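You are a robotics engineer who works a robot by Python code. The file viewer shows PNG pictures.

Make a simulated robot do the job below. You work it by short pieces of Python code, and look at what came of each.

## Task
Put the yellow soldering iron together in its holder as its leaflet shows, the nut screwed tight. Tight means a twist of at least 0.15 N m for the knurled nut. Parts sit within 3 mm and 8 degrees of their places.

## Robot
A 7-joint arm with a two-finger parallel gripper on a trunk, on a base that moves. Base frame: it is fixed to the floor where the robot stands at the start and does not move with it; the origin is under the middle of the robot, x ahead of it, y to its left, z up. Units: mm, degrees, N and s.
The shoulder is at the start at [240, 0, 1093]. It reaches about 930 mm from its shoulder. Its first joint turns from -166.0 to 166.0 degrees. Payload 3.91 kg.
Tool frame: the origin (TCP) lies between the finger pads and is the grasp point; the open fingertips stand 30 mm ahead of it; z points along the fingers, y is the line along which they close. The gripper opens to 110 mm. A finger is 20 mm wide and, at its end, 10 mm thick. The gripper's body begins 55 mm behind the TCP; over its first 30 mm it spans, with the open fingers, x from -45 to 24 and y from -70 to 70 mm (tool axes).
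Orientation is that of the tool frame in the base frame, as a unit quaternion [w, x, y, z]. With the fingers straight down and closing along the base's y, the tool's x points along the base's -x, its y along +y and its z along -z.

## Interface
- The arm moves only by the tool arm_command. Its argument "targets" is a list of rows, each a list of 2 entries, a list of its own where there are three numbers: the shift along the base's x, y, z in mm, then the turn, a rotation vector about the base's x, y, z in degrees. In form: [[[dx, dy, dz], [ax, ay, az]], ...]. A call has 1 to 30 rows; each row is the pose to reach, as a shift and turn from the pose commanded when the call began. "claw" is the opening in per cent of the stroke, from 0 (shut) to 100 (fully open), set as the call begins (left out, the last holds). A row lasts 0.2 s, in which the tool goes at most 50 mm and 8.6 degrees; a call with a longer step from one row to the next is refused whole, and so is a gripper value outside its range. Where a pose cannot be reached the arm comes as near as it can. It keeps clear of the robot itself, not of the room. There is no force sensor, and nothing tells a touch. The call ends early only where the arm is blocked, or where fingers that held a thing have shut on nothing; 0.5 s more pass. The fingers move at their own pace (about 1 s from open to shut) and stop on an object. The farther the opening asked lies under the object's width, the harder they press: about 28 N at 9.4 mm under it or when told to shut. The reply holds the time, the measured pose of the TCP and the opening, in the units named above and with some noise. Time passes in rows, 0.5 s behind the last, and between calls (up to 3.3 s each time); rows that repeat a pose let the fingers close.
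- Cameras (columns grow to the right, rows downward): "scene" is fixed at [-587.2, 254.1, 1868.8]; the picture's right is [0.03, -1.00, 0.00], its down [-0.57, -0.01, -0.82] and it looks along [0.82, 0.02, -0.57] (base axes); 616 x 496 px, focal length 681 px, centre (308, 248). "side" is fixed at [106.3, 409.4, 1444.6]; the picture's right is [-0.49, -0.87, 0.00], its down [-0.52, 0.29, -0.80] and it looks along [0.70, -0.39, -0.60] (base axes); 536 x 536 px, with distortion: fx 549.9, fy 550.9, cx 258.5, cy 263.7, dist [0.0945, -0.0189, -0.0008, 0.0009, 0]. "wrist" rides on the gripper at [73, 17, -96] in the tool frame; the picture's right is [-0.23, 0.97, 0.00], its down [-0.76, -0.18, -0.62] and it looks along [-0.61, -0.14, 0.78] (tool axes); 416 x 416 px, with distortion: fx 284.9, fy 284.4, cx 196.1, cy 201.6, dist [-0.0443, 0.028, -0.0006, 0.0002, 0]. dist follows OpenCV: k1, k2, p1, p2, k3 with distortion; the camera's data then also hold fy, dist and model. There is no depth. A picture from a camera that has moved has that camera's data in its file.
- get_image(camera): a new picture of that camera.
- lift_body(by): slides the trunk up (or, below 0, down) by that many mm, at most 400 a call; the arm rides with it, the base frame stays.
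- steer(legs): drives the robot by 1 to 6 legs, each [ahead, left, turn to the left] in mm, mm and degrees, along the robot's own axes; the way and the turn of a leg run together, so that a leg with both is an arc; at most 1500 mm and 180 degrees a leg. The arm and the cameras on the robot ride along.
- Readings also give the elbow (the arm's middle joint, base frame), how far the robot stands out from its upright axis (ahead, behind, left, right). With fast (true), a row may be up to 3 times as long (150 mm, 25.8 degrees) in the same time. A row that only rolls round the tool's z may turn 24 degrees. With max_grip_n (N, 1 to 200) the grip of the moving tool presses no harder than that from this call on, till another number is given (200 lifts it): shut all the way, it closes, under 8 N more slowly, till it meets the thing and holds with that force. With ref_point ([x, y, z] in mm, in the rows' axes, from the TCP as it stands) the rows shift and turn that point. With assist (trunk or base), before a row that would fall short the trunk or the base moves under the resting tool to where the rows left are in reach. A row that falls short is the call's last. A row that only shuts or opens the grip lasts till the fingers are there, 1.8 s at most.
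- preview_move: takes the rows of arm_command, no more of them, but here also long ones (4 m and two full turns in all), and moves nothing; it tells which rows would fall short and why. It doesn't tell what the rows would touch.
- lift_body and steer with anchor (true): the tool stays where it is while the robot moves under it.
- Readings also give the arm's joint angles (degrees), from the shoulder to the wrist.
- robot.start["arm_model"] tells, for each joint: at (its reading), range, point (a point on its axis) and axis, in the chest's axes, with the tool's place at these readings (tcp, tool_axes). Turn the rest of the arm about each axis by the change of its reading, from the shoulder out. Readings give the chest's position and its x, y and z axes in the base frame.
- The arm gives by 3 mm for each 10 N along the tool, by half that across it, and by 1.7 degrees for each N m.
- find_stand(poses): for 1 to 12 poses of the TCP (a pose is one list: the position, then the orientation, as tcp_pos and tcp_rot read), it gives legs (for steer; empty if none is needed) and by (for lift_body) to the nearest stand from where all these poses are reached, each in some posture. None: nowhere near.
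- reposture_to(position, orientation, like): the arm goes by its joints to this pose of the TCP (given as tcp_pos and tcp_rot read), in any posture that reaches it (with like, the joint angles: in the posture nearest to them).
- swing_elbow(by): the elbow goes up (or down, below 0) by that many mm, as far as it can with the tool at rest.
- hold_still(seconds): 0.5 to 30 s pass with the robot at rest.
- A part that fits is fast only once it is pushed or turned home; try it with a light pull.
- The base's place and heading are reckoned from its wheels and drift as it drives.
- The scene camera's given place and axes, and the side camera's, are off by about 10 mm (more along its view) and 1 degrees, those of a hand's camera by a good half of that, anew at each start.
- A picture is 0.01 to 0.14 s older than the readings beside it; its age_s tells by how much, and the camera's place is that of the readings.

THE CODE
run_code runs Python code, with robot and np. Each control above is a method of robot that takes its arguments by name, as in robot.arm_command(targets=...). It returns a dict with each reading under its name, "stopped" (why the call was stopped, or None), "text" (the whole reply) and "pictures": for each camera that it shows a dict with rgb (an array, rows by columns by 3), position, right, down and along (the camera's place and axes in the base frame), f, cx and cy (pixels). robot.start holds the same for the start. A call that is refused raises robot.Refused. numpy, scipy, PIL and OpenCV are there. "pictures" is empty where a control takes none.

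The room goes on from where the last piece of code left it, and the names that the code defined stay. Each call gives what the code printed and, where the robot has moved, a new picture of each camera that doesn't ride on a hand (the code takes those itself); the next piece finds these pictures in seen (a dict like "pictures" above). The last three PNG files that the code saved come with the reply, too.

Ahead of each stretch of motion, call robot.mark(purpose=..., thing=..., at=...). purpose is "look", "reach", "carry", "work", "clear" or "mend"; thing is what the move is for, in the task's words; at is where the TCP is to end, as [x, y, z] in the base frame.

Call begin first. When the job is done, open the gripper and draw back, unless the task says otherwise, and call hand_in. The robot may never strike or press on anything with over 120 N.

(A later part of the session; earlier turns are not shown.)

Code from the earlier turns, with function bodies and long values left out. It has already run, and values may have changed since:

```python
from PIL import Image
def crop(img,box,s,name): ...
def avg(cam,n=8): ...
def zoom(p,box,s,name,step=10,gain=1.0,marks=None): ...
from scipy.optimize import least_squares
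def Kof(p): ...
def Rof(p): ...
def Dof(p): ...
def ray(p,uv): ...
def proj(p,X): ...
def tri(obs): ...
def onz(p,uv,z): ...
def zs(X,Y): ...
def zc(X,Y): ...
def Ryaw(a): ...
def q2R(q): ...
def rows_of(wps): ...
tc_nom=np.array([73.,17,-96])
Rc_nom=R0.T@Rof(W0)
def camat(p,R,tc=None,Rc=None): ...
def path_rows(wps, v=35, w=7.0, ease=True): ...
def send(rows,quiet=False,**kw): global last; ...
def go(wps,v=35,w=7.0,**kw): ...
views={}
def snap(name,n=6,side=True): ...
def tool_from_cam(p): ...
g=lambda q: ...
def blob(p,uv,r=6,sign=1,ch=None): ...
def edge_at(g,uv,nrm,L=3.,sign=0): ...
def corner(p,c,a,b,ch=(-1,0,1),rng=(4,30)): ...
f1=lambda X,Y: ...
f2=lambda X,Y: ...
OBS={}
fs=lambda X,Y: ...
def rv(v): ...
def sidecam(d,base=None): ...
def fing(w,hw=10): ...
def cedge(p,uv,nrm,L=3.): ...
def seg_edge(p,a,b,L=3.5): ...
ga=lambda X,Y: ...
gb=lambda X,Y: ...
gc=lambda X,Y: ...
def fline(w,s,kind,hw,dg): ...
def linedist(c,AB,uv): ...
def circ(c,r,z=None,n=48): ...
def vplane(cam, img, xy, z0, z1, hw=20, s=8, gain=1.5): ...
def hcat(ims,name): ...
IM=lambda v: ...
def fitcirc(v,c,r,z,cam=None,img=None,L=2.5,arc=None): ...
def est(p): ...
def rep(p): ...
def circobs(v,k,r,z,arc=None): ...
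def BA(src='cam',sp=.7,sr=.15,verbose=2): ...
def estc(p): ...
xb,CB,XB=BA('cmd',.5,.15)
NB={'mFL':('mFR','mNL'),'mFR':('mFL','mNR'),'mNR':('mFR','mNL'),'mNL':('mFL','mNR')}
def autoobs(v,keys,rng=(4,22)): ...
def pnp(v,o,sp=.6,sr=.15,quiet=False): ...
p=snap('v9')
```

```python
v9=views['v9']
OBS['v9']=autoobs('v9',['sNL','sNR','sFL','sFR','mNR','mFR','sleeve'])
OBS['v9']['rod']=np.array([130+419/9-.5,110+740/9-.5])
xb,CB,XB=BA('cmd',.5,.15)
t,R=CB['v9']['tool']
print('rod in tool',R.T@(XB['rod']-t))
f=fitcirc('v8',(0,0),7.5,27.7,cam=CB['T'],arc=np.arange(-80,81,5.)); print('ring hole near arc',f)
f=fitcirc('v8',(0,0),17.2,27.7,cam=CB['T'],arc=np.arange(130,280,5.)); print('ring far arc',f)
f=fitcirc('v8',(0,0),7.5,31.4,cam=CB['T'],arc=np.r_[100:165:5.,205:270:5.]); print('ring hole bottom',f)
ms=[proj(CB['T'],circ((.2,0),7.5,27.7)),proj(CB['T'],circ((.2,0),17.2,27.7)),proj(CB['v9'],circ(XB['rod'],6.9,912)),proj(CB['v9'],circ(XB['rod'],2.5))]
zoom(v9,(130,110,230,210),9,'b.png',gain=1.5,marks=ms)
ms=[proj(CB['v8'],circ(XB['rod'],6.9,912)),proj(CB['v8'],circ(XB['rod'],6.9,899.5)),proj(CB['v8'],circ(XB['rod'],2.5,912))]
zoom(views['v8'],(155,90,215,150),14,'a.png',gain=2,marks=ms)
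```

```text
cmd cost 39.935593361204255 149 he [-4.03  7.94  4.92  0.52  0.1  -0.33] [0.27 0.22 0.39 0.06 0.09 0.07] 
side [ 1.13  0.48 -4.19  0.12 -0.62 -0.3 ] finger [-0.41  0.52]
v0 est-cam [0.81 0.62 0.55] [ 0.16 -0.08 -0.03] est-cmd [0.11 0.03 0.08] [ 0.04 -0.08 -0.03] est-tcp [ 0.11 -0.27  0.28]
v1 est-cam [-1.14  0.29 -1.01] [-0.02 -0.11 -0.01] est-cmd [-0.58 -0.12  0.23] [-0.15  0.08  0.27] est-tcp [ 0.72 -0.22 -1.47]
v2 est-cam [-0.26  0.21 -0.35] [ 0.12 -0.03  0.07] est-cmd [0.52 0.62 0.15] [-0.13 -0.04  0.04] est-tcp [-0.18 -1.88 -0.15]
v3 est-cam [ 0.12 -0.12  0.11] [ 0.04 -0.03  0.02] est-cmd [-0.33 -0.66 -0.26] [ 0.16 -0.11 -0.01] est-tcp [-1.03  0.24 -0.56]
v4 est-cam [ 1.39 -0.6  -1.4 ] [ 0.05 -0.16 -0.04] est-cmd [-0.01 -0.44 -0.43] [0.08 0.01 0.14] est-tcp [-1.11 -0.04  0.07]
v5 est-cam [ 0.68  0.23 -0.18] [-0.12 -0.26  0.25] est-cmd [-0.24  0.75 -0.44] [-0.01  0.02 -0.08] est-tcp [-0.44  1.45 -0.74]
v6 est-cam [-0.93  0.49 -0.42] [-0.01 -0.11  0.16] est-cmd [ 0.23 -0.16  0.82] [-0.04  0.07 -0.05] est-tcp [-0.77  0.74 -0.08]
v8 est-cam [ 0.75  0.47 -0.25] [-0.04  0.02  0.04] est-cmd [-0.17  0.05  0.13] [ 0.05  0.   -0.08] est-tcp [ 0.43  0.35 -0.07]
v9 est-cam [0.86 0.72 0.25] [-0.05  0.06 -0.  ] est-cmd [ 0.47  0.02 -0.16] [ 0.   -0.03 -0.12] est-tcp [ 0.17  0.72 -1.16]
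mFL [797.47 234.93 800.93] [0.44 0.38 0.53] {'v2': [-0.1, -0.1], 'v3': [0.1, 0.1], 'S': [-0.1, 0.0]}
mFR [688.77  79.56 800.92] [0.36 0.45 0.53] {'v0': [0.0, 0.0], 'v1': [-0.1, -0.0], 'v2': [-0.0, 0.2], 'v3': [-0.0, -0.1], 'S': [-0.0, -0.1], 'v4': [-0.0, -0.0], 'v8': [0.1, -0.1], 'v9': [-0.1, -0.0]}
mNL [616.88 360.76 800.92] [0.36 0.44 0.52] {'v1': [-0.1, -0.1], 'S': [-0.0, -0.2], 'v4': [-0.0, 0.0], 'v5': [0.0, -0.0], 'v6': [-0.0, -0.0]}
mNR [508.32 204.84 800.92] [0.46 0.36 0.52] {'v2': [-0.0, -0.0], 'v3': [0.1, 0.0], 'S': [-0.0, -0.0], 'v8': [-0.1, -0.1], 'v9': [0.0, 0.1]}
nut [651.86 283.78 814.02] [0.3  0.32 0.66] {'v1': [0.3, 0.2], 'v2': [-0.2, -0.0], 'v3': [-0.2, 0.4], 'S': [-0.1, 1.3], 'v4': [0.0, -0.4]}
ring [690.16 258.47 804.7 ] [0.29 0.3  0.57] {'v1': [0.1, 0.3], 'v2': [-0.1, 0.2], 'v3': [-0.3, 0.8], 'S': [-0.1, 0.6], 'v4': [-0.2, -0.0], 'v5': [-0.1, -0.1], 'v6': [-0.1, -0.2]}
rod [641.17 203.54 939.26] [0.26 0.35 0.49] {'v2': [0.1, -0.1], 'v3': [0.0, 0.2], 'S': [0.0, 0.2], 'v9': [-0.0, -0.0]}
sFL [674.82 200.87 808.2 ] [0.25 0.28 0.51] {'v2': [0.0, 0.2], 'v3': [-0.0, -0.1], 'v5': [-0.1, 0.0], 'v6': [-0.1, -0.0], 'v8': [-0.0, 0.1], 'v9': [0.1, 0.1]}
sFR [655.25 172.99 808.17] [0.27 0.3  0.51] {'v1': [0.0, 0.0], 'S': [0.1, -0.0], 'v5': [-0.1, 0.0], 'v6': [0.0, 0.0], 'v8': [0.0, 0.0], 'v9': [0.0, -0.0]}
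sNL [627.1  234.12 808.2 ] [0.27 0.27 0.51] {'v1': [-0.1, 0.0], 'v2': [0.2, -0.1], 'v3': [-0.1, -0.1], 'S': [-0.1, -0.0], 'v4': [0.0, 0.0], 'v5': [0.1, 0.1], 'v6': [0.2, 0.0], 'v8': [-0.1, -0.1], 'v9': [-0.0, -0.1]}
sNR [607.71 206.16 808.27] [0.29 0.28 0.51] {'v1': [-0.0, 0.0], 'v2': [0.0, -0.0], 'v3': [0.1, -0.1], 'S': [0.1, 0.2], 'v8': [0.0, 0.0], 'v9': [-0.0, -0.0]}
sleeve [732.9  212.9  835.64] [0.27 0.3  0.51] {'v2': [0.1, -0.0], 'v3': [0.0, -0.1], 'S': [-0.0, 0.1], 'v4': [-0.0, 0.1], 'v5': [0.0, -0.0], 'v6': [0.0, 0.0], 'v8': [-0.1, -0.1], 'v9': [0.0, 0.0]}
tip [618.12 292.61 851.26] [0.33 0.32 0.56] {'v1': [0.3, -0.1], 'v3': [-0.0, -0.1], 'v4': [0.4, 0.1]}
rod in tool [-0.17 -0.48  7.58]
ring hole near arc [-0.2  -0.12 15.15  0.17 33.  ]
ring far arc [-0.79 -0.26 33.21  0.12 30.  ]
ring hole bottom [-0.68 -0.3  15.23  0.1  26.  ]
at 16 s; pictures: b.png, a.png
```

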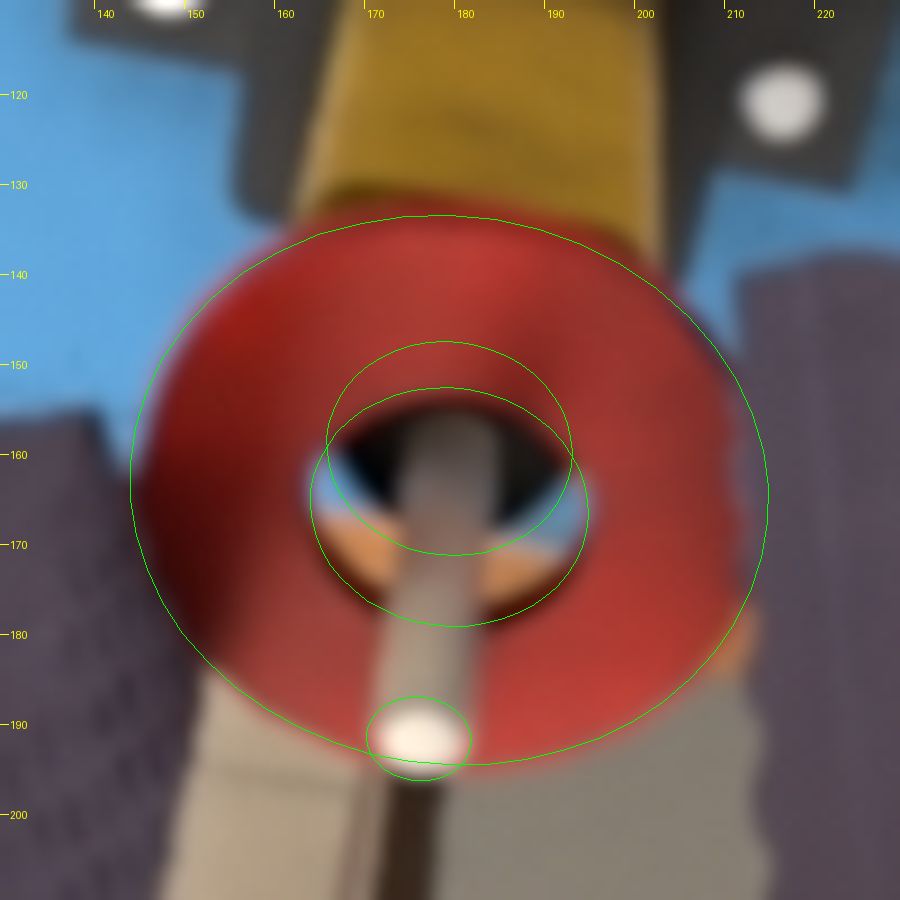

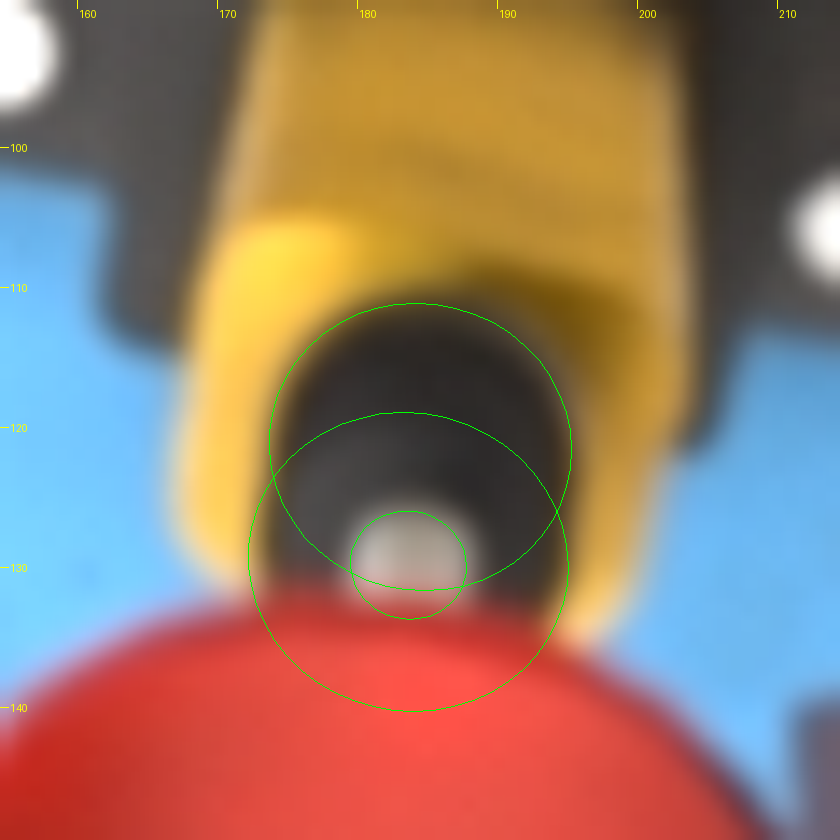

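```python
r=go([((640.9,203.7,929.3),80)],v=5)
p=snap('v10'); rep(p)
c=pnp('v10',autoobs('v10',['sNL','sNR','sFL','sFR','mNR','mFR','sleeve']))
t,R=c['tool']; print('rod in tool',R.T@(XB['rod']-t))
f=fitcirc('v10',(0,0),17.2,27.7,cam=CB['T'],arc=np.r_[130:170:5.,215:280:5.]); print('ring far arc',f)
ms=[proj(CB['T'],circ((-.3,-.15),7.5,27.7)),proj(CB['T'],circ((-.3,-.15),17.1,27.7)),proj(c,circ(XB['rod'],2.5))]
zoom(p,(130,110,230,230),8,'a.png',gain=1.5,marks=ms)
zoom(p['side'],(160,290,250,400),8,'b.png')
```

```text
t 17.5 cmd [640.9 203.7 929.3] 80.0 tcp [639.9, 203.0, 928.7] err [-1.  -0.7 -0.6] roterr [ 0.24 -0.1  -0.23] grip 32.9 q [30.5, 105.3, -93.5, 114.1, -77.4, 80.5, 2.3]
  cam-tool [640.44 202.28 928.72] minus cmd [-0.46 -1.42 -0.58] rot [ 0.05 -0.03 -0.24]
v10 pose [640.9  203.17 929.21] minus cmd [ 0.   -0.53 -0.09  0.02 -0.05 -0.14] sd [0.14 0.12 0.11] maxres 0.27017408876200477
rod in tool [  0.42   0.2  -10.05]
ring far arc [-0.62 -0.19 33.37  0.11 21.  ]
at 18 s; pictures: scene, side, a.png, b.png
```

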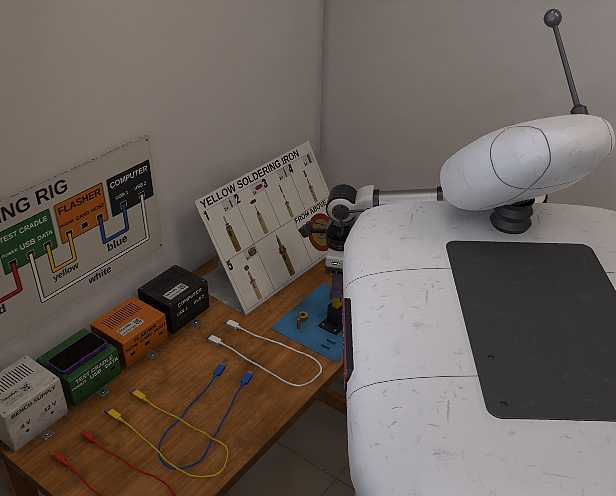

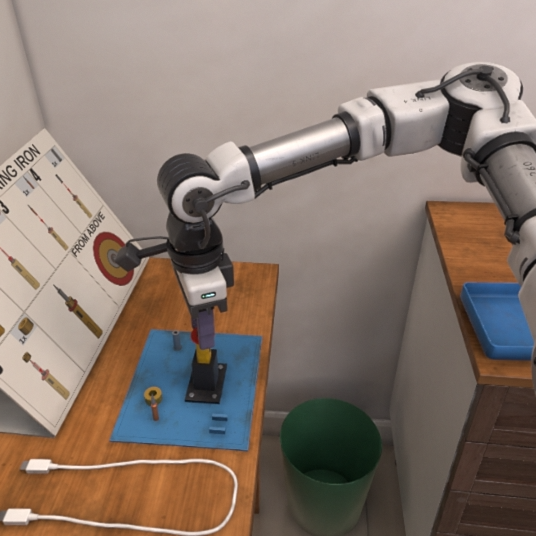

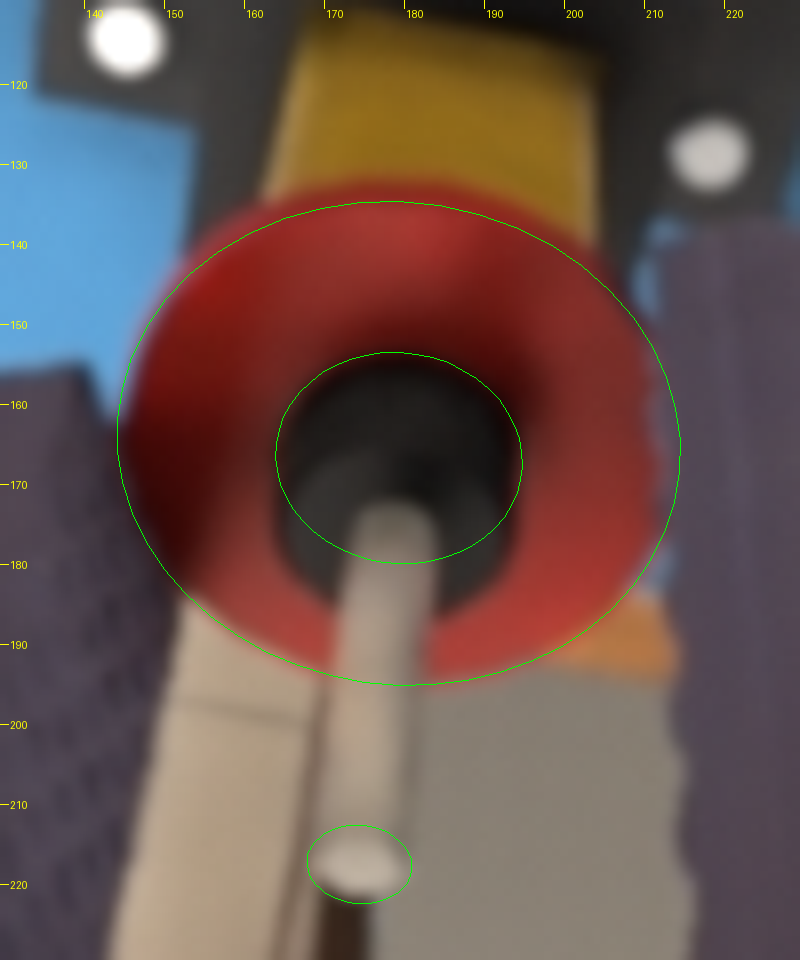

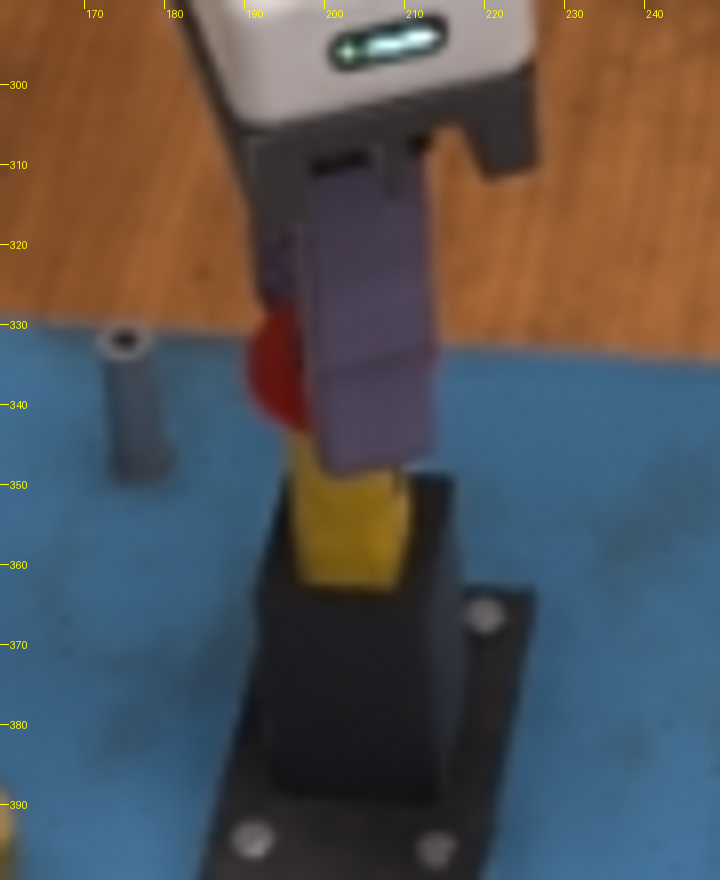

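```python
robot.mark(purpose='work',thing='red ring',at=[641.1,203.7,928.5])
r=go([((641.0,204.0,927.0),80)],v=5)
p=snap('v11'); rep(p)
c=pnp('v11',autoobs('v11',['sNL','sNR','sFL','sFR','mNR','mFR','sleeve']))
t,R=c['tool']; print('rod in tool',R.T@(XB['rod']-t))
f=fitcirc('v11',(0,0),17.2,27.7,cam=CB['T'],arc=np.r_[130:170:5.,215:280:5.]); print('ring far arc',f)
ms=[proj(CB['T'],circ((-.3,-.15),7.5,27.7)),proj(CB['T'],circ((-.3,-.15),17.1,27.7)),proj(c,circ(XB['rod'],2.5))]
zoom(p,(130,110,230,230),8,'a.png',gain=1.5,marks=ms)
```

```text
t 18.1 cmd [641. 204. 927.] 80.0 tcp [639.9, 203.2, 928.6] err [-1.1 -0.8  1.6] roterr [ 0.22 -0.26 -0.23] grip 32.9 q [30.5, 105.3, -93.6, 114.1, -77.6, 80.5, 2.4]
  cam-tool [640.51 202.48 928.56] minus cmd [-0.49 -1.52  1.56] rot [ 0.05 -0.14 -0.25]
v11 pose [640.99 203.23 928.68] minus cmd [-0.01 -0.77  1.68  0.08 -0.09 -0.17] sd [0.15 0.12 0.11] maxres 0.10861287158178357
rod in tool [  0.36   0.13 -10.58]
ring far arc [-0.69 -0.22 33.34  0.11 21.  ]
at 18 s; pictures: scene, side, a.png
```

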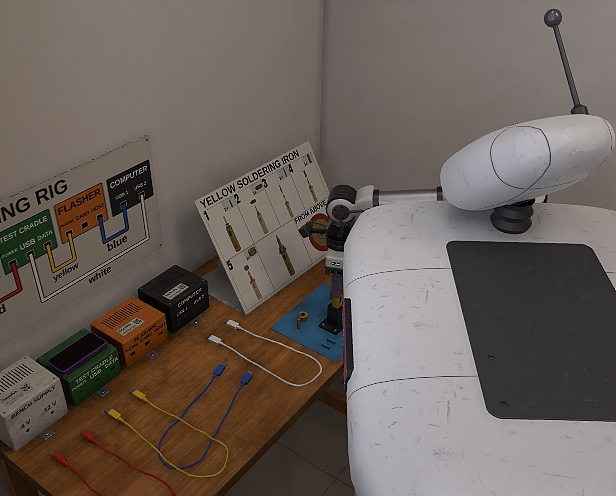

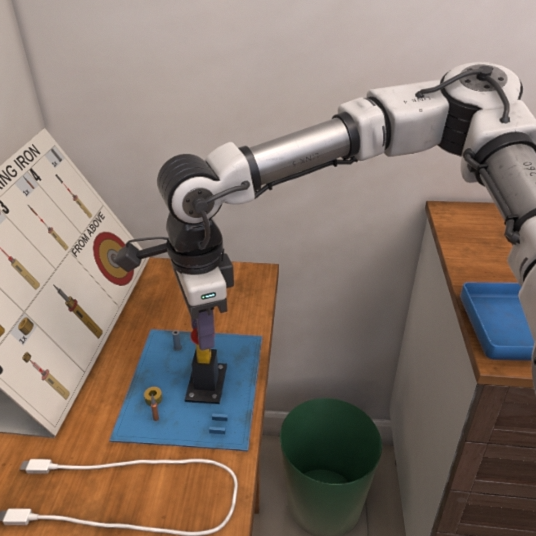

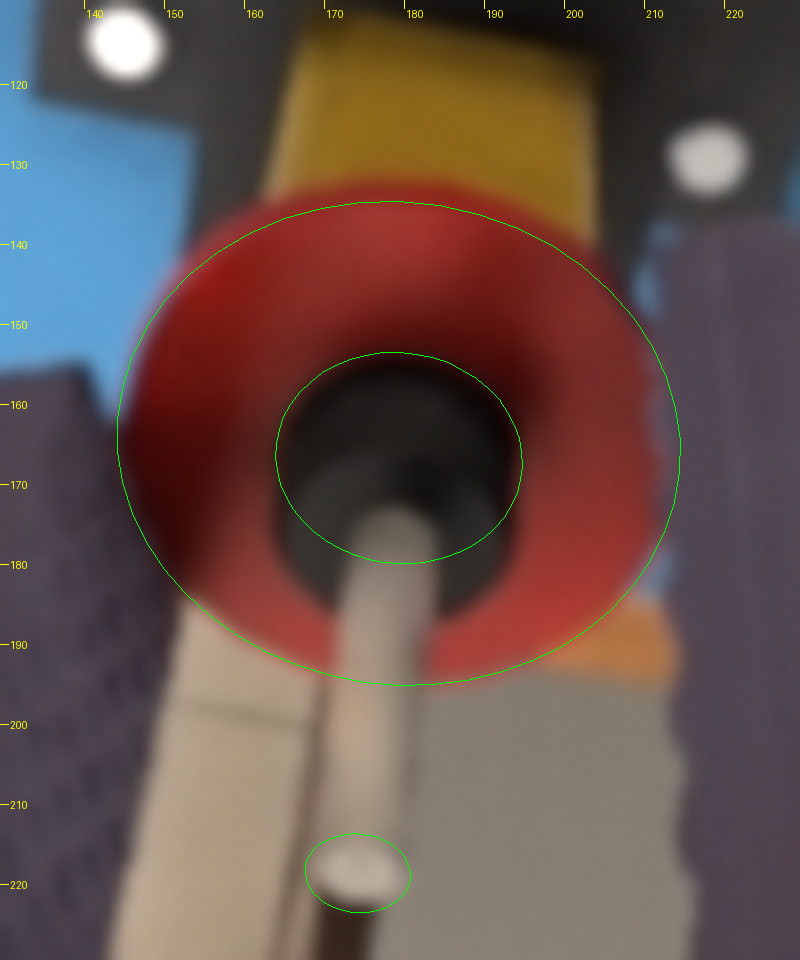

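```python
robot.mark(purpose='clear',thing='red ring',at=[641.1,203.6,980])
r=send([((641.1,203.6,928.7),80)]*1,claw=39)
robot.mark(purpose='reach',thing='soldering tip',at=[618.1,292.6,849])
r=go([((641.1,205,965),80),((632,245,978),84),((619,290,940),90),((618.1,292.6,892),90)],v=30)
p=snap('v12'); rep(p)
zoom(p,(0,0,416,300),2.6,'a.png',step=20,marks=[proj(estc(p),X) for X in XB.values()])
zoom(p['side'],(130,300,250,440),7,'b.png')
```

```text
t 19.0 cmd [641.1 203.6 928.7] 80.0 tcp [640.7, 201.8, 928.4] err [-0.4 -1.8 -0.3] roterr [ 0.22 -0.26 -0.23] grip 42.9 q [30.5, 105.2, -93.7, 114.2, -77.6, 80.4, 2.4]
t 21.0 cmd [618.1 292.6 892. ] 90.0 tcp [617.2, 292.0, 892.2] err [-0.9 -0.6  0.2] roterr [-0.08 -0.08  0.08] grip 42.9 q [15.8, 102.3, -98.2, 108.7, -80.7, 78.6, 0.9]
  cam-tool [616.48 292.09 892.76] minus cmd [-1.62 -0.51  0.76] rot [-0.1   0.11  0.12]
at 21 s; pictures: scene, side, a.png, b.png
```

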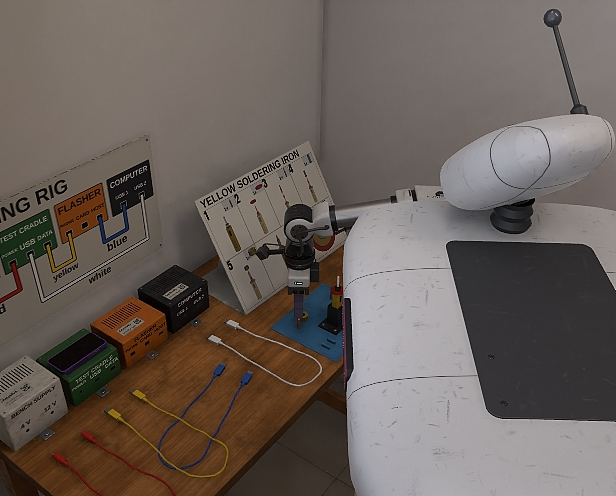

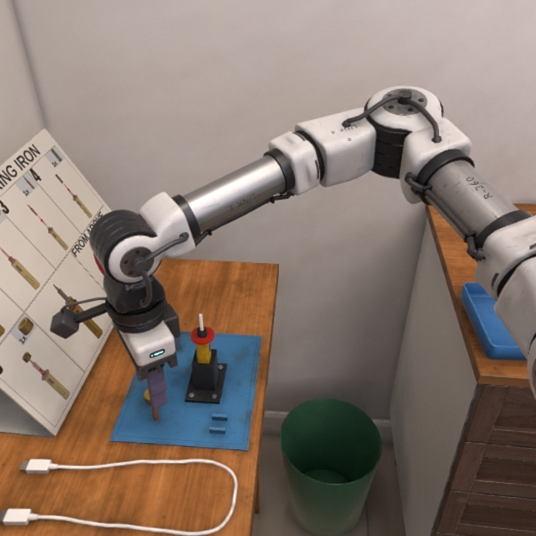

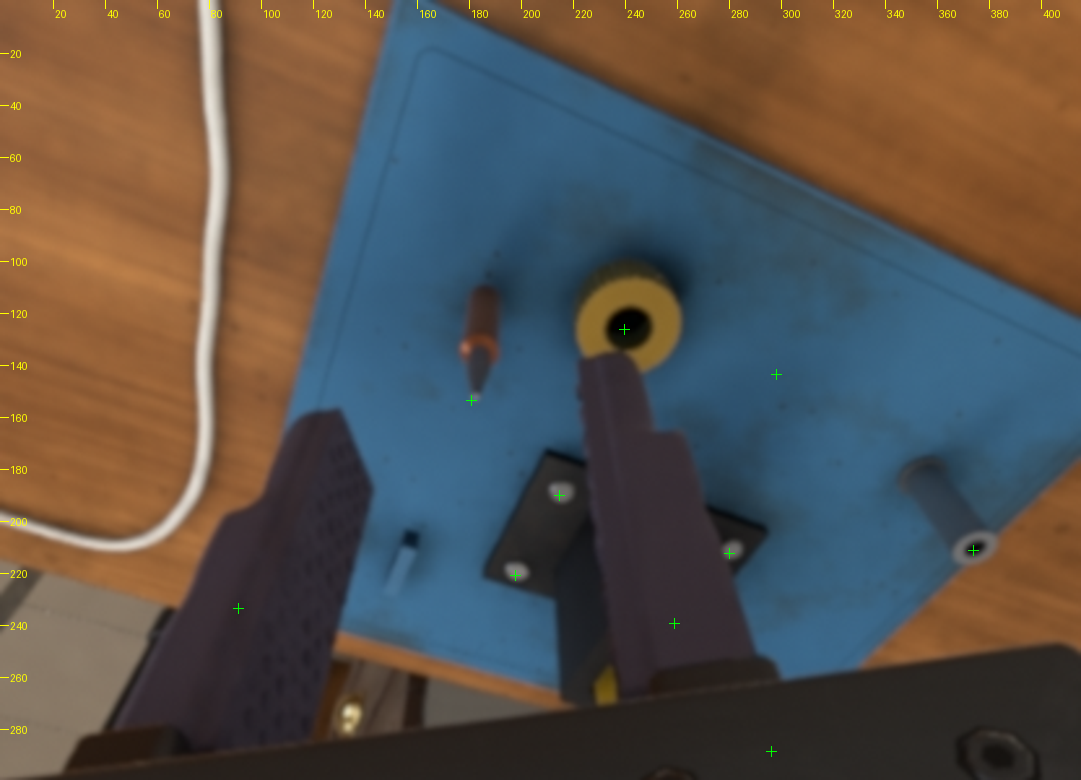

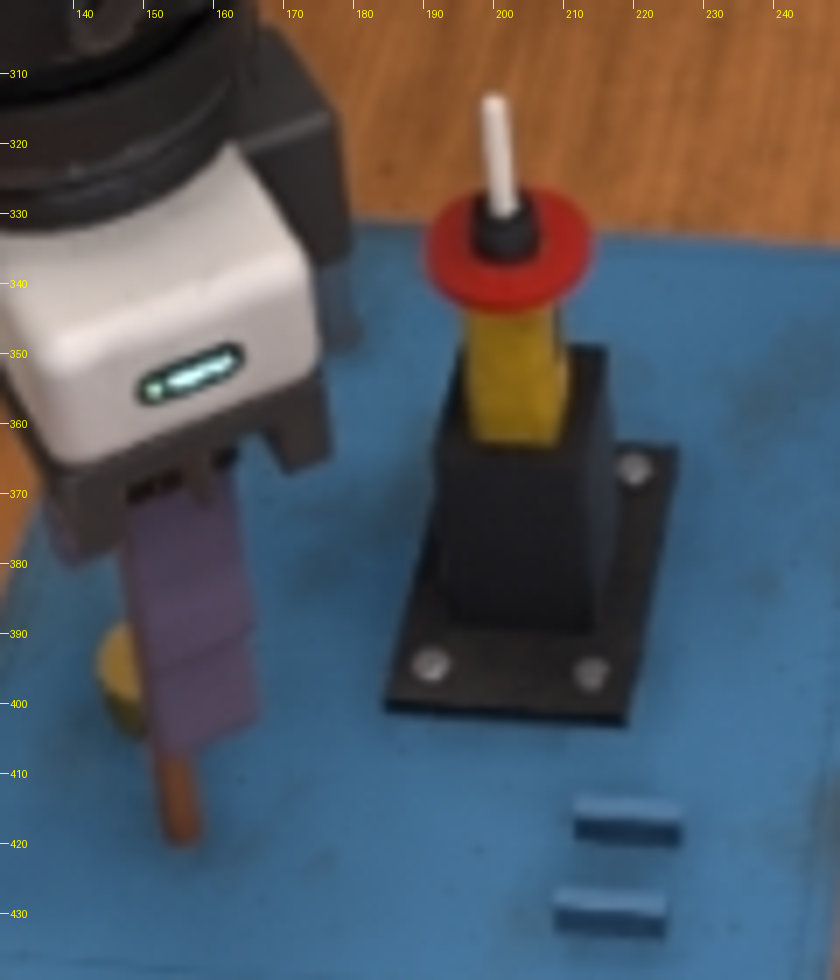

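```python
v12=views['v12']
OBS['v12']=autoobs('v12',['sNL','sNR','sleeve'])
OBS['v12']['mNL']=corner(v12,f2(400,-16),f2(285,425),f2(1080,316),rng=(22,100))
OBS['v12']['nut']=circobs('v12','nut',12.6,814,arc=np.arange(-50,190,5.))
OBS['v12']['tip']=f2(474.5,397)
xb,CB,XB=BA('cmd',.5,.15,verbose=1)
def cyl_lat(cam,img,xy,r,zs_,L=2.5):
    d=np.array(xy[:2])-cam['position'][:2]; d/=np.linalg.norm(d); u=np.array([d[1],-d[0],0]); d3=np.r_[d,0]; out=[]
    for z in zs_:
        C=np.r_[xy[:2],z]; e=[]
        for s in (-1,1):
            q=proj(cam,C+s*r*u)[0]; n=proj(cam,C+(s*r+.1)*u)[0]-q; n/=np.linalg.norm(n)
            E=cedge({'rgb':img},q,n,L)
            if E is None: break
            o,dd=ray(cam,E); X=o+dd*((C-o)@d3)/(dd@d3); e.append((X-C)@u)
        if len(e)==2: out.append((z,(e[0]+e[1])/2,e[1]-e[0]))
    return u[:2],np.array(out)
def axis_fit(vs,xy,r,zs_):
    A=[];b=[]
    for v in vs:
        u,o=cyl_lat(CB[v],IM(v),xy,r,zs_,L=2.0 if v in('S','v1') else 2.5); m=np.median(o,0); A.append(u); b.append(m[1]); print(v,u,m,o[:,1].std().round(2),len(o))
    s=np.linalg.lstsq(np.array(A),np.array(b),rcond=None)[0]; print(' res',np.array(A)@s-b); return np.array(xy[:2])+s
tipxy=axis_fit(['S','v1','v3','v4','v12'],XB['tip'],4.1,np.arange(806,826,1.)); print('tip',tipxy,XB['tip'])
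rodxy=axis_fit(['S','v2','v3','v9'],XB['rod'],2.6,np.arange(922,936,1.)); print('rod',rodxy,XB['rod'])
slvxy=axis_fit(['S','v3','v4','v5','v6','v12'],XB['sleeve'],5.2,np.arange(815,826,1.)); print('sleeve',slvxy,XB['sleeve'],XB['nut'])
hcat([vplane(CB[v],IM(v),k,785,862,hw=10,s=12,gain=2) for k,v in ((tipxy,'v4'),(tipxy,'v12'),(slvxy,'v12'),(slvxy,'v5'),(slvxy,'v6'))],'b.png')
```

```text
v12 nut [651.38 282.91  25.3    0.09  48.  ]
cmd cost 47.20596875614006 161 he [-3.96  7.98  4.92  0.53  0.07 -0.32] [0.26 0.21 0.39 0.06 0.08 0.07] 
side [ 1.1   0.84 -4.53  0.12 -0.64 -0.34] finger [-0.41  0.54]
v0 est-cam [0.79 0.62 0.53] [ 0.15 -0.06 -0.02] est-cmd [0.09 0.03 0.06] [ 0.04 -0.06 -0.02] est-tcp [ 0.09 -0.27  0.26]
v1 est-cam [-1.2   0.36 -1.12] [-0.01 -0.11 -0.05] est-cmd [-0.63 -0.05  0.12] [-0.14  0.07  0.23] est-tcp [ 0.67 -0.15 -1.58]
v2 est-cam [-0.18  0.24 -0.38] [ 0.15 -0.03  0.04] est-cmd [0.6  0.65 0.12] [-0.1  -0.04  0.01] est-tcp [-0.1  -1.85 -0.18]
v3 est-cam [ 0.22 -0.12  0.08] [ 0.07 -0.05 -0.01] est-cmd [-0.23 -0.65 -0.29] [ 0.19 -0.13 -0.04] est-tcp [-0.93  0.25 -0.59]
v4 est-cam [ 1.48 -0.59 -1.52] [ 0.05 -0.19 -0.05] est-cmd [ 0.08 -0.43 -0.55] [ 0.07 -0.01  0.13] est-tcp [-1.02 -0.03 -0.05]
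v5 est-cam [ 0.79  0.23 -0.32] [-0.12 -0.28  0.24] est-cmd [-0.14  0.75 -0.58] [-0.02  0.   -0.1 ] est-tcp [-0.34  1.45 -0.88]
v6 est-cam [-0.83  0.48 -0.56] [-0.01 -0.13  0.15] est-cmd [ 0.32 -0.17  0.68] [-0.04  0.05 -0.07] est-tcp [-0.68  0.73 -0.22]
v8 est-cam [ 0.82  0.53 -0.26] [-0.02  0.    0.02] est-cmd [-0.1   0.1   0.13] [ 0.06 -0.02 -0.1 ] est-tcp [ 0.5   0.4  -0.07]
v9 est-cam [0.94 0.76 0.24] [-0.03  0.04 -0.03] est-cmd [ 0.54  0.06 -0.17] [ 0.02 -0.05 -0.14] est-tcp [ 0.24  0.76 -1.17]
v12 est-cam [ 1.09  0.33 -0.26] [-0.06  0.01  0.02] est-cmd [-0.53 -0.18  0.51] [-0.17  0.12  0.15] est-tcp [0.37 0.42 0.31]
S [-0.22 -0.97] [815.5   -0.04   7.87] 0.11 20
v1 [ 0.61 -0.79] [815.5    0.08   7.67] 0.03 20
v3 [-0.51  0.86] [815.5    0.05   7.7 ] 0.05 20
v4 [-0.03  1.  ] [815.5    0.16   7.49] 0.03 20
v12 [-0.94  0.33] [815.5   -0.21   7.71] 0.03 20
 res [-0.1  -0.03 -0.07 -0.07  0.05]
tip [618.4  292.73] [618.19 292.64 851.17]
S [-0.36 -0.93] [928.5    0.02   4.82] 0.04 14
v2 [-0.92 -0.4 ] [928.5    0.08   5.23] 0.04 14
v3 [-0.94  0.33] [928.5   -0.04   5.38] 0.03 14
v9 [-0.86  0.5 ] [928.5   -0.05   4.82] 0.06 14
 res [ 0.04 -0.05  0.02  0.02]
rod [641.23 203.49] [641.23 203.55 939.2 ]
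S [-0.3  -0.95] [820.     0.16  11.13] 0.13 11
v3 [-0.94 -0.35] [820.    -0.43   9.93] 0.12 11
v4 [-0.98  0.19] [820.    -0.29   9.91] 0.11 11
v5 [-0.83  0.56] [820.    -0.15  10.28] 0.08 11
v6 [-0.82  0.57] [820.    -0.01  10.69] 0.02 11
v12 [-0.85 -0.52] [820.    -0.15  10.75] 0.03 11
 res [-0.2   0.23  0.06 -0.05 -0.19 -0.03]
sleeve [733.27 212.89] [733.05 212.92 835.62] [652.16 283.74 814.5 ]
at 21 s; pictures: b.png
```

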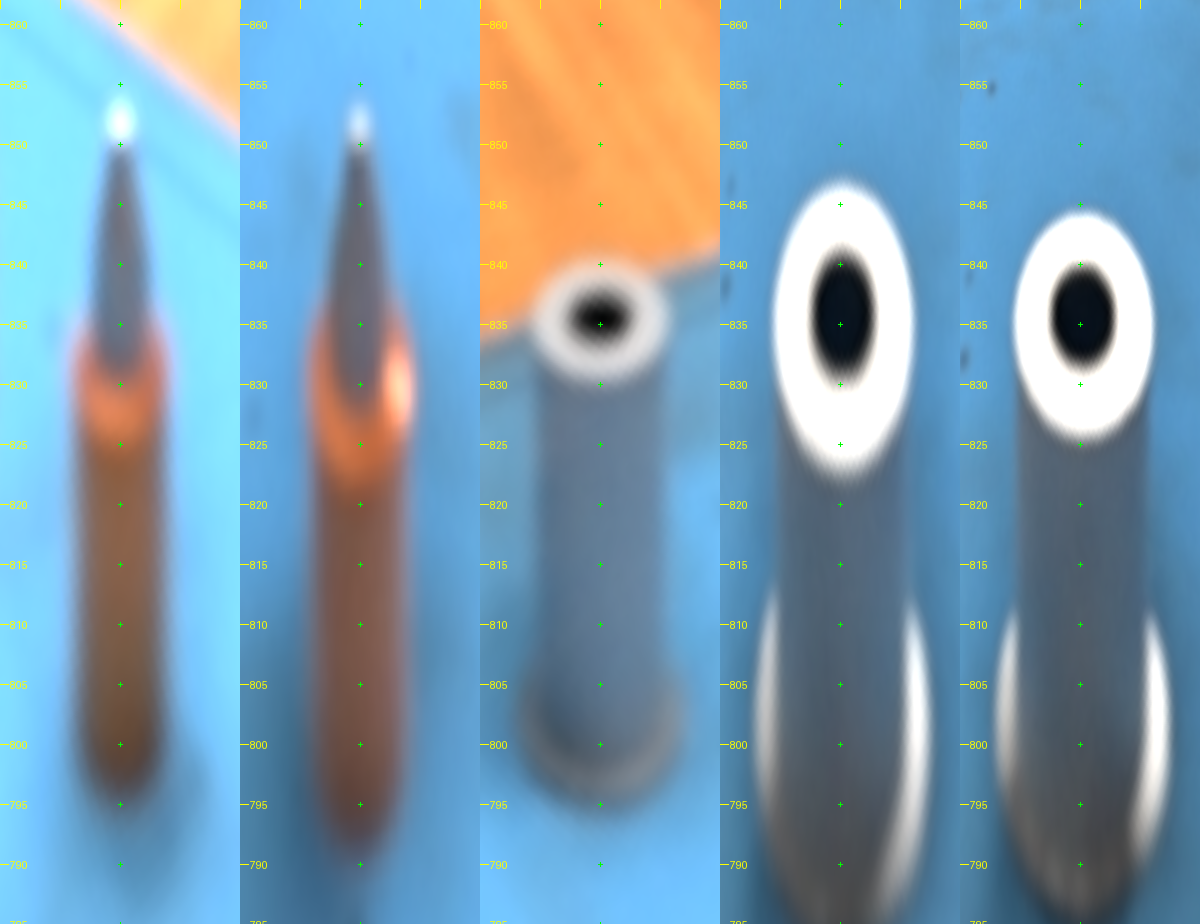

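```python
robot.mark(purpose='reach',thing='soldering tip',at=[618.4,292.7,848])
r=go([((618.5,292.7,848),90)],v=14,claw=18)
p=snap('v13'); rep(p)
zoom(p,(0,0,416,300),2.6,'a.png',step=20,marks=[proj(estc(p),X) for X in XB.values()])
u,o=cyl_lat(CB['T'],p['rgb'],(0,0),4,np.arange(26,44,2.)); print(u,o.T)
```

```text
t 22.4 cmd [618.5 292.7 848. ] 90.0 tcp [618.8, 292.5, 846.7] err [ 0.3 -0.2 -1.3] roterr [0.   0.16 0.16] grip 19.7 q [14.7, 99.0, -102.6, 107.8, -84.9, 75.5, 1.3]
  cam-tool [619.54 292.55 847.81] minus cmd [ 1.04 -0.15 -0.19] rot [-0.2   0.21  0.08]
[-0.34  0.94] [[26.   28.   30.   32.   34.   36.   38.   40.   42.  ]
 [-0.74 -0.76 -0.74 -0.74 -0.74 -0.71 -0.67 -0.64 -0.66]
 [ 7.9   7.91  7.89  7.86  7.79  7.75  7.69  7.66  7.66]]
at 22 s; pictures: scene, side, a.png
```

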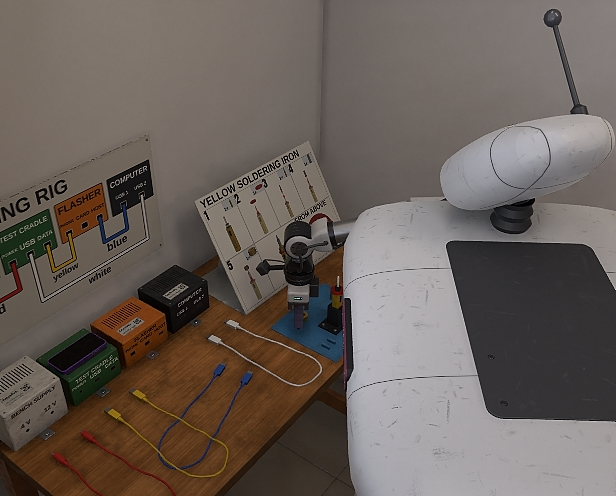

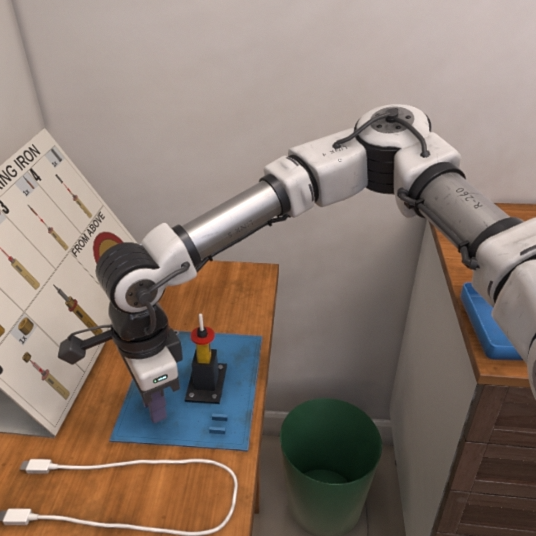

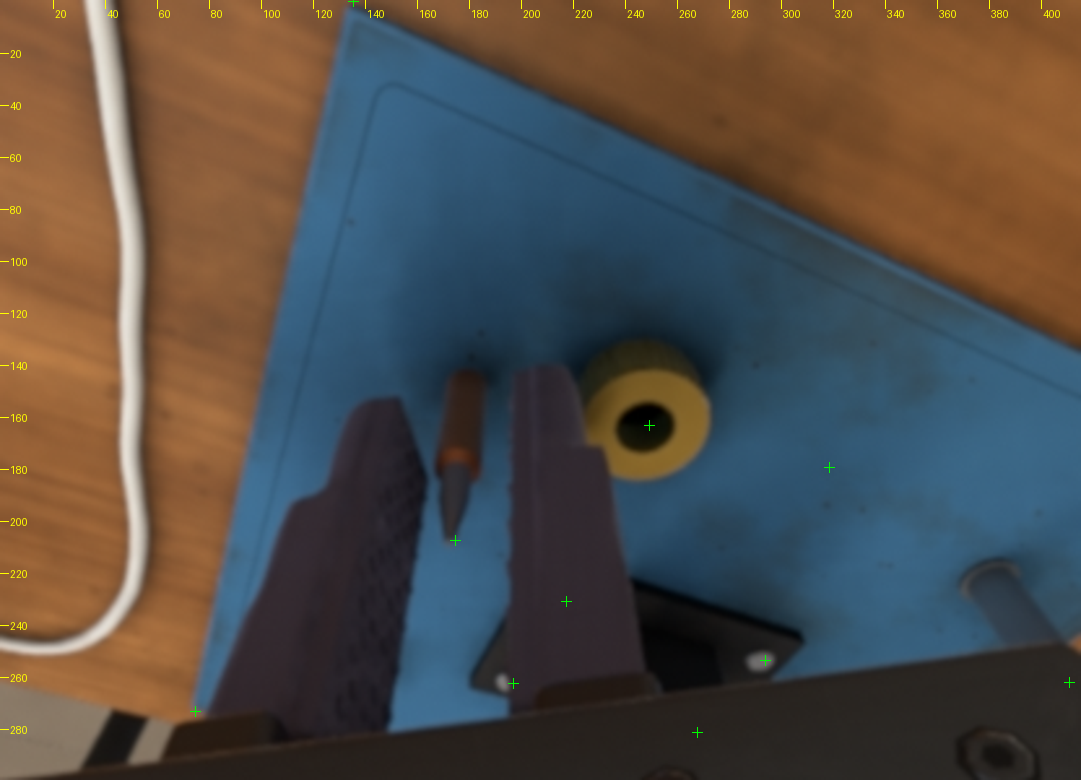

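```python
v13=views['v13']
o=autoobs('v13',['sFL']); o['mNL']=corner(v13,f2(348,3),f2(195,700),f2(1080,352),rng=(8,120)); o['nut']=circobs('v13','nut',12.6,814.5,arc=np.arange(-140,140,5.)); o['tip']=f2(449,540)
OBS['v13']=o; c13=pnp('v13',o); t,R=c13['tool']; print('tip base in tool',R.T@(np.r_[tipxy,801]-t))
r=send([((617.9,292.7,848),90)],claw=0,max_grip_n=15)
p=snap('v14'); rep(p)
u,o=cyl_lat(CB['T'],p['rgb'],(0,0),4,np.arange(26,44,2.)); print(u,o.T)
zoom(v13,(150,125,210,225),9,'a.png',gain=2); zoom(p,(150,125,210,225),9,'b.png',gain=2)
hcat([Image.open('a.png'),Image.open('b.png')],'a.png'); import os; os.remove('b.png')
```

```text
v13 nut [652.4  283.27  24.86   0.17  56.  ]
v13 pose [619.43 292.4  847.84] minus cmd [ 0.93 -0.3  -0.16  0.06 -0.    0.07] sd [0.04 0.06 0.08] maxres 0.808268625929145
tip base in tool [ 0.29 -1.03 46.84]
t 23.5 cmd [617.9 292.7 848. ] 90.0 tcp [617.6, 292.2, 847.2] err [-0.3 -0.5 -0.8] roterr [-0.08  0.08  0.16] grip 7.8 q [14.7, 98.9, -102.6, 108.0, -85.0, 75.4, 1.6]
  cam-tool [617.58 291.9  845.84] minus cmd [-0.32 -0.8  -2.16] rot [-0.21  0.26  0.16]
[-0.34  0.94] [[26.   28.   30.   32.   34.   36.   38.   40.   42.  ]
 [ 0.21  0.1   0.52  0.49  0.47  0.44  0.4   0.47  0.56]
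 [ 9.14  9.3   8.31  8.35  8.31  8.22  8.19  8.34  8.6 ]]
at 24 s; pictures: scene, side, a.png
```

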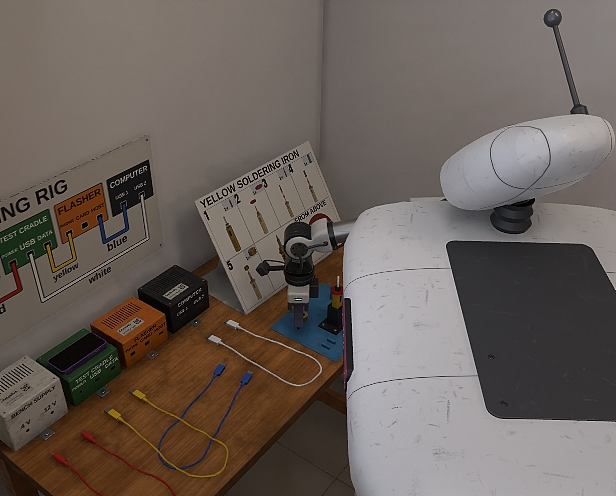

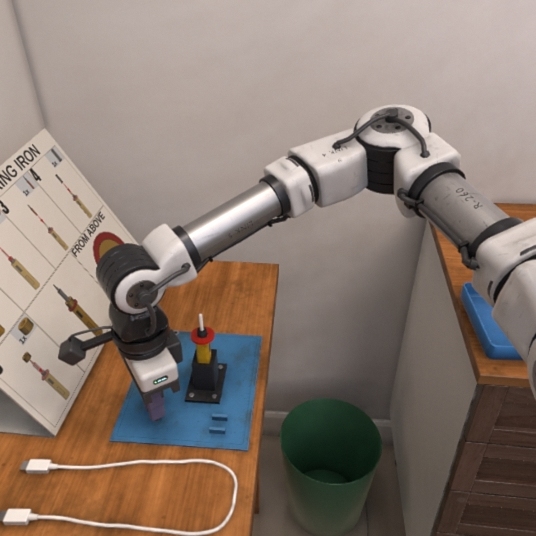

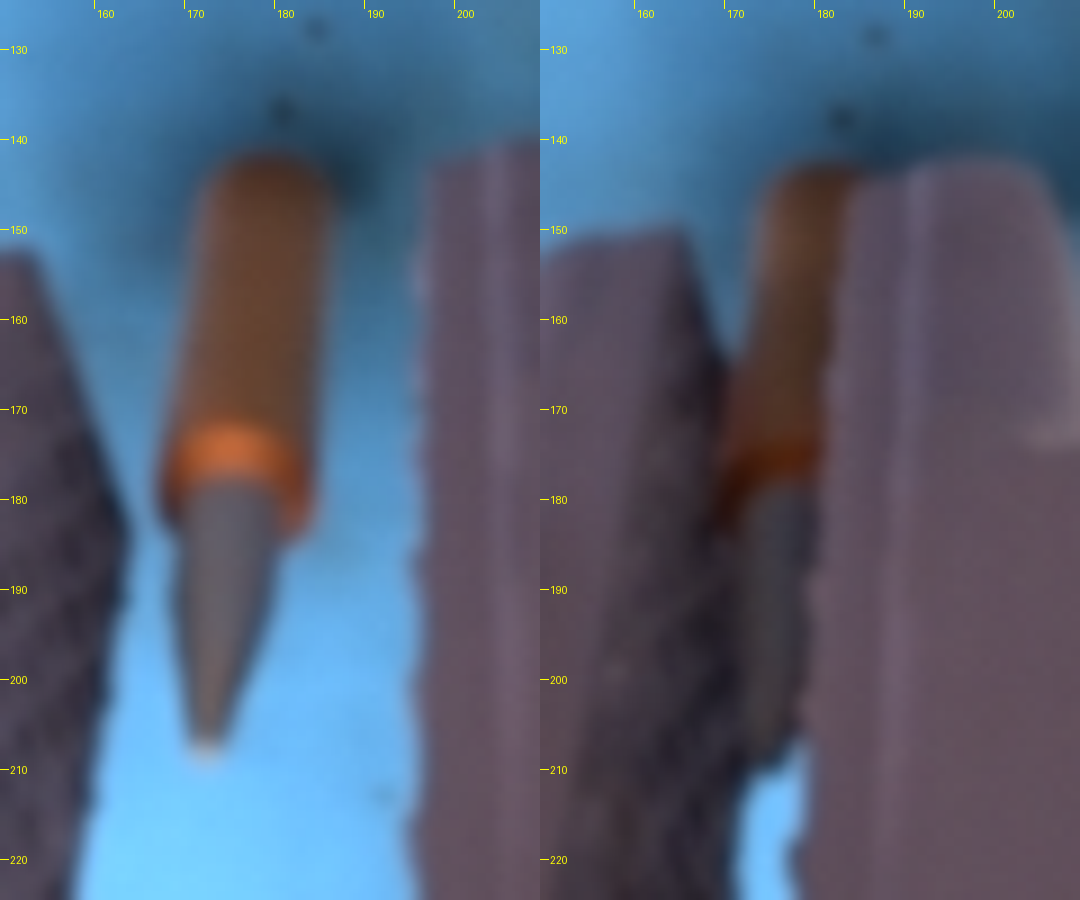

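```python
v14=views['v14']
o=autoobs('v14',['sFL']); o['mNL']=corner(v14,f2(352,3),f2(200,700),f2(1080,352),rng=(8,120)); o['nut']=circobs('v14','nut',12.6,814.5,arc=np.arange(-140,140,5.))
c14=pnp('v14',o); c13=pnp('v13',{k:OBS['v13'][k] for k in o})
for c in (c13,c14): t,R=c['tool']; print('tip base in tool',R.T@(np.r_[tipxy,801]-t))
del OBS['v13']
robot.mark(purpose='carry',thing='soldering tip',at=[641.2,203.3,958])
r=go([((618,292,900),90),((622,275,985),90),((638,215,1001),90),((641.2,203.3,990),90)],v=30)
p=snap('v15'); rep(p)
zoom(p,(0,0,416,300),2.6,'a.png',step=20,marks=[proj(estc(p),X) for X in XB.values()])
c=pnp('v15',autoobs('v15',['sNL','sNR','sFL','sFR','mNR','mFR','sleeve'])); t,R=c['tool']; print('rod in tool',R.T@(XB['rod']-t))
hcat([vplane(CB['S'],p['side']['rgb'],rodxy,905,975,hw=20,s=12),vplane(c,p['rgb'],rodxy,905,975,hw=20,s=12)],'b.png')
```

```text
v14 nut [651.37 283.16  24.7    0.07  56.  ]
v14 pose [618.17 293.   846.34] minus cmd [ 0.27  0.3  -1.66 -0.36 -0.03  0.07] sd [0.1  0.07 0.11] maxres 0.08363237258950562
v13 pose [619.16 292.75 847.08] minus cmd [ 0.66  0.05 -0.92 -0.39 -0.17  0.15] sd [0.12 0.07 0.12] maxres 0.12273038813472681
tip base in tool [ 0.3  -0.89 46.07]
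tip base in tool [ 0.01  0.21 45.34]
t 25.8 cmd [641.2 203.3 990. ] 90.0 tcp [640.2, 203.5, 990.7] err [-1.   0.2  0.7] roterr [-0.08  0.08  0.16] grip 7.7 q [31.0, 108.4, -86.8, 112.0, -71.7, 86.2, -9.3]
  cam-tool [639.35 203.42 989.02] minus cmd [-1.85  0.12 -0.98] rot [-0.14  0.14  0.14]
v15 pose [639.87 204.86 988.81] minus cmd [-1.33  1.56 -1.19 -0.15  0.04  0.22] sd [0.27 0.24 0.17] maxres 0.359331722374435
rod in tool [-1.19  1.38 49.61]
at 26 s; pictures: scene, side, a.png, b.png
```

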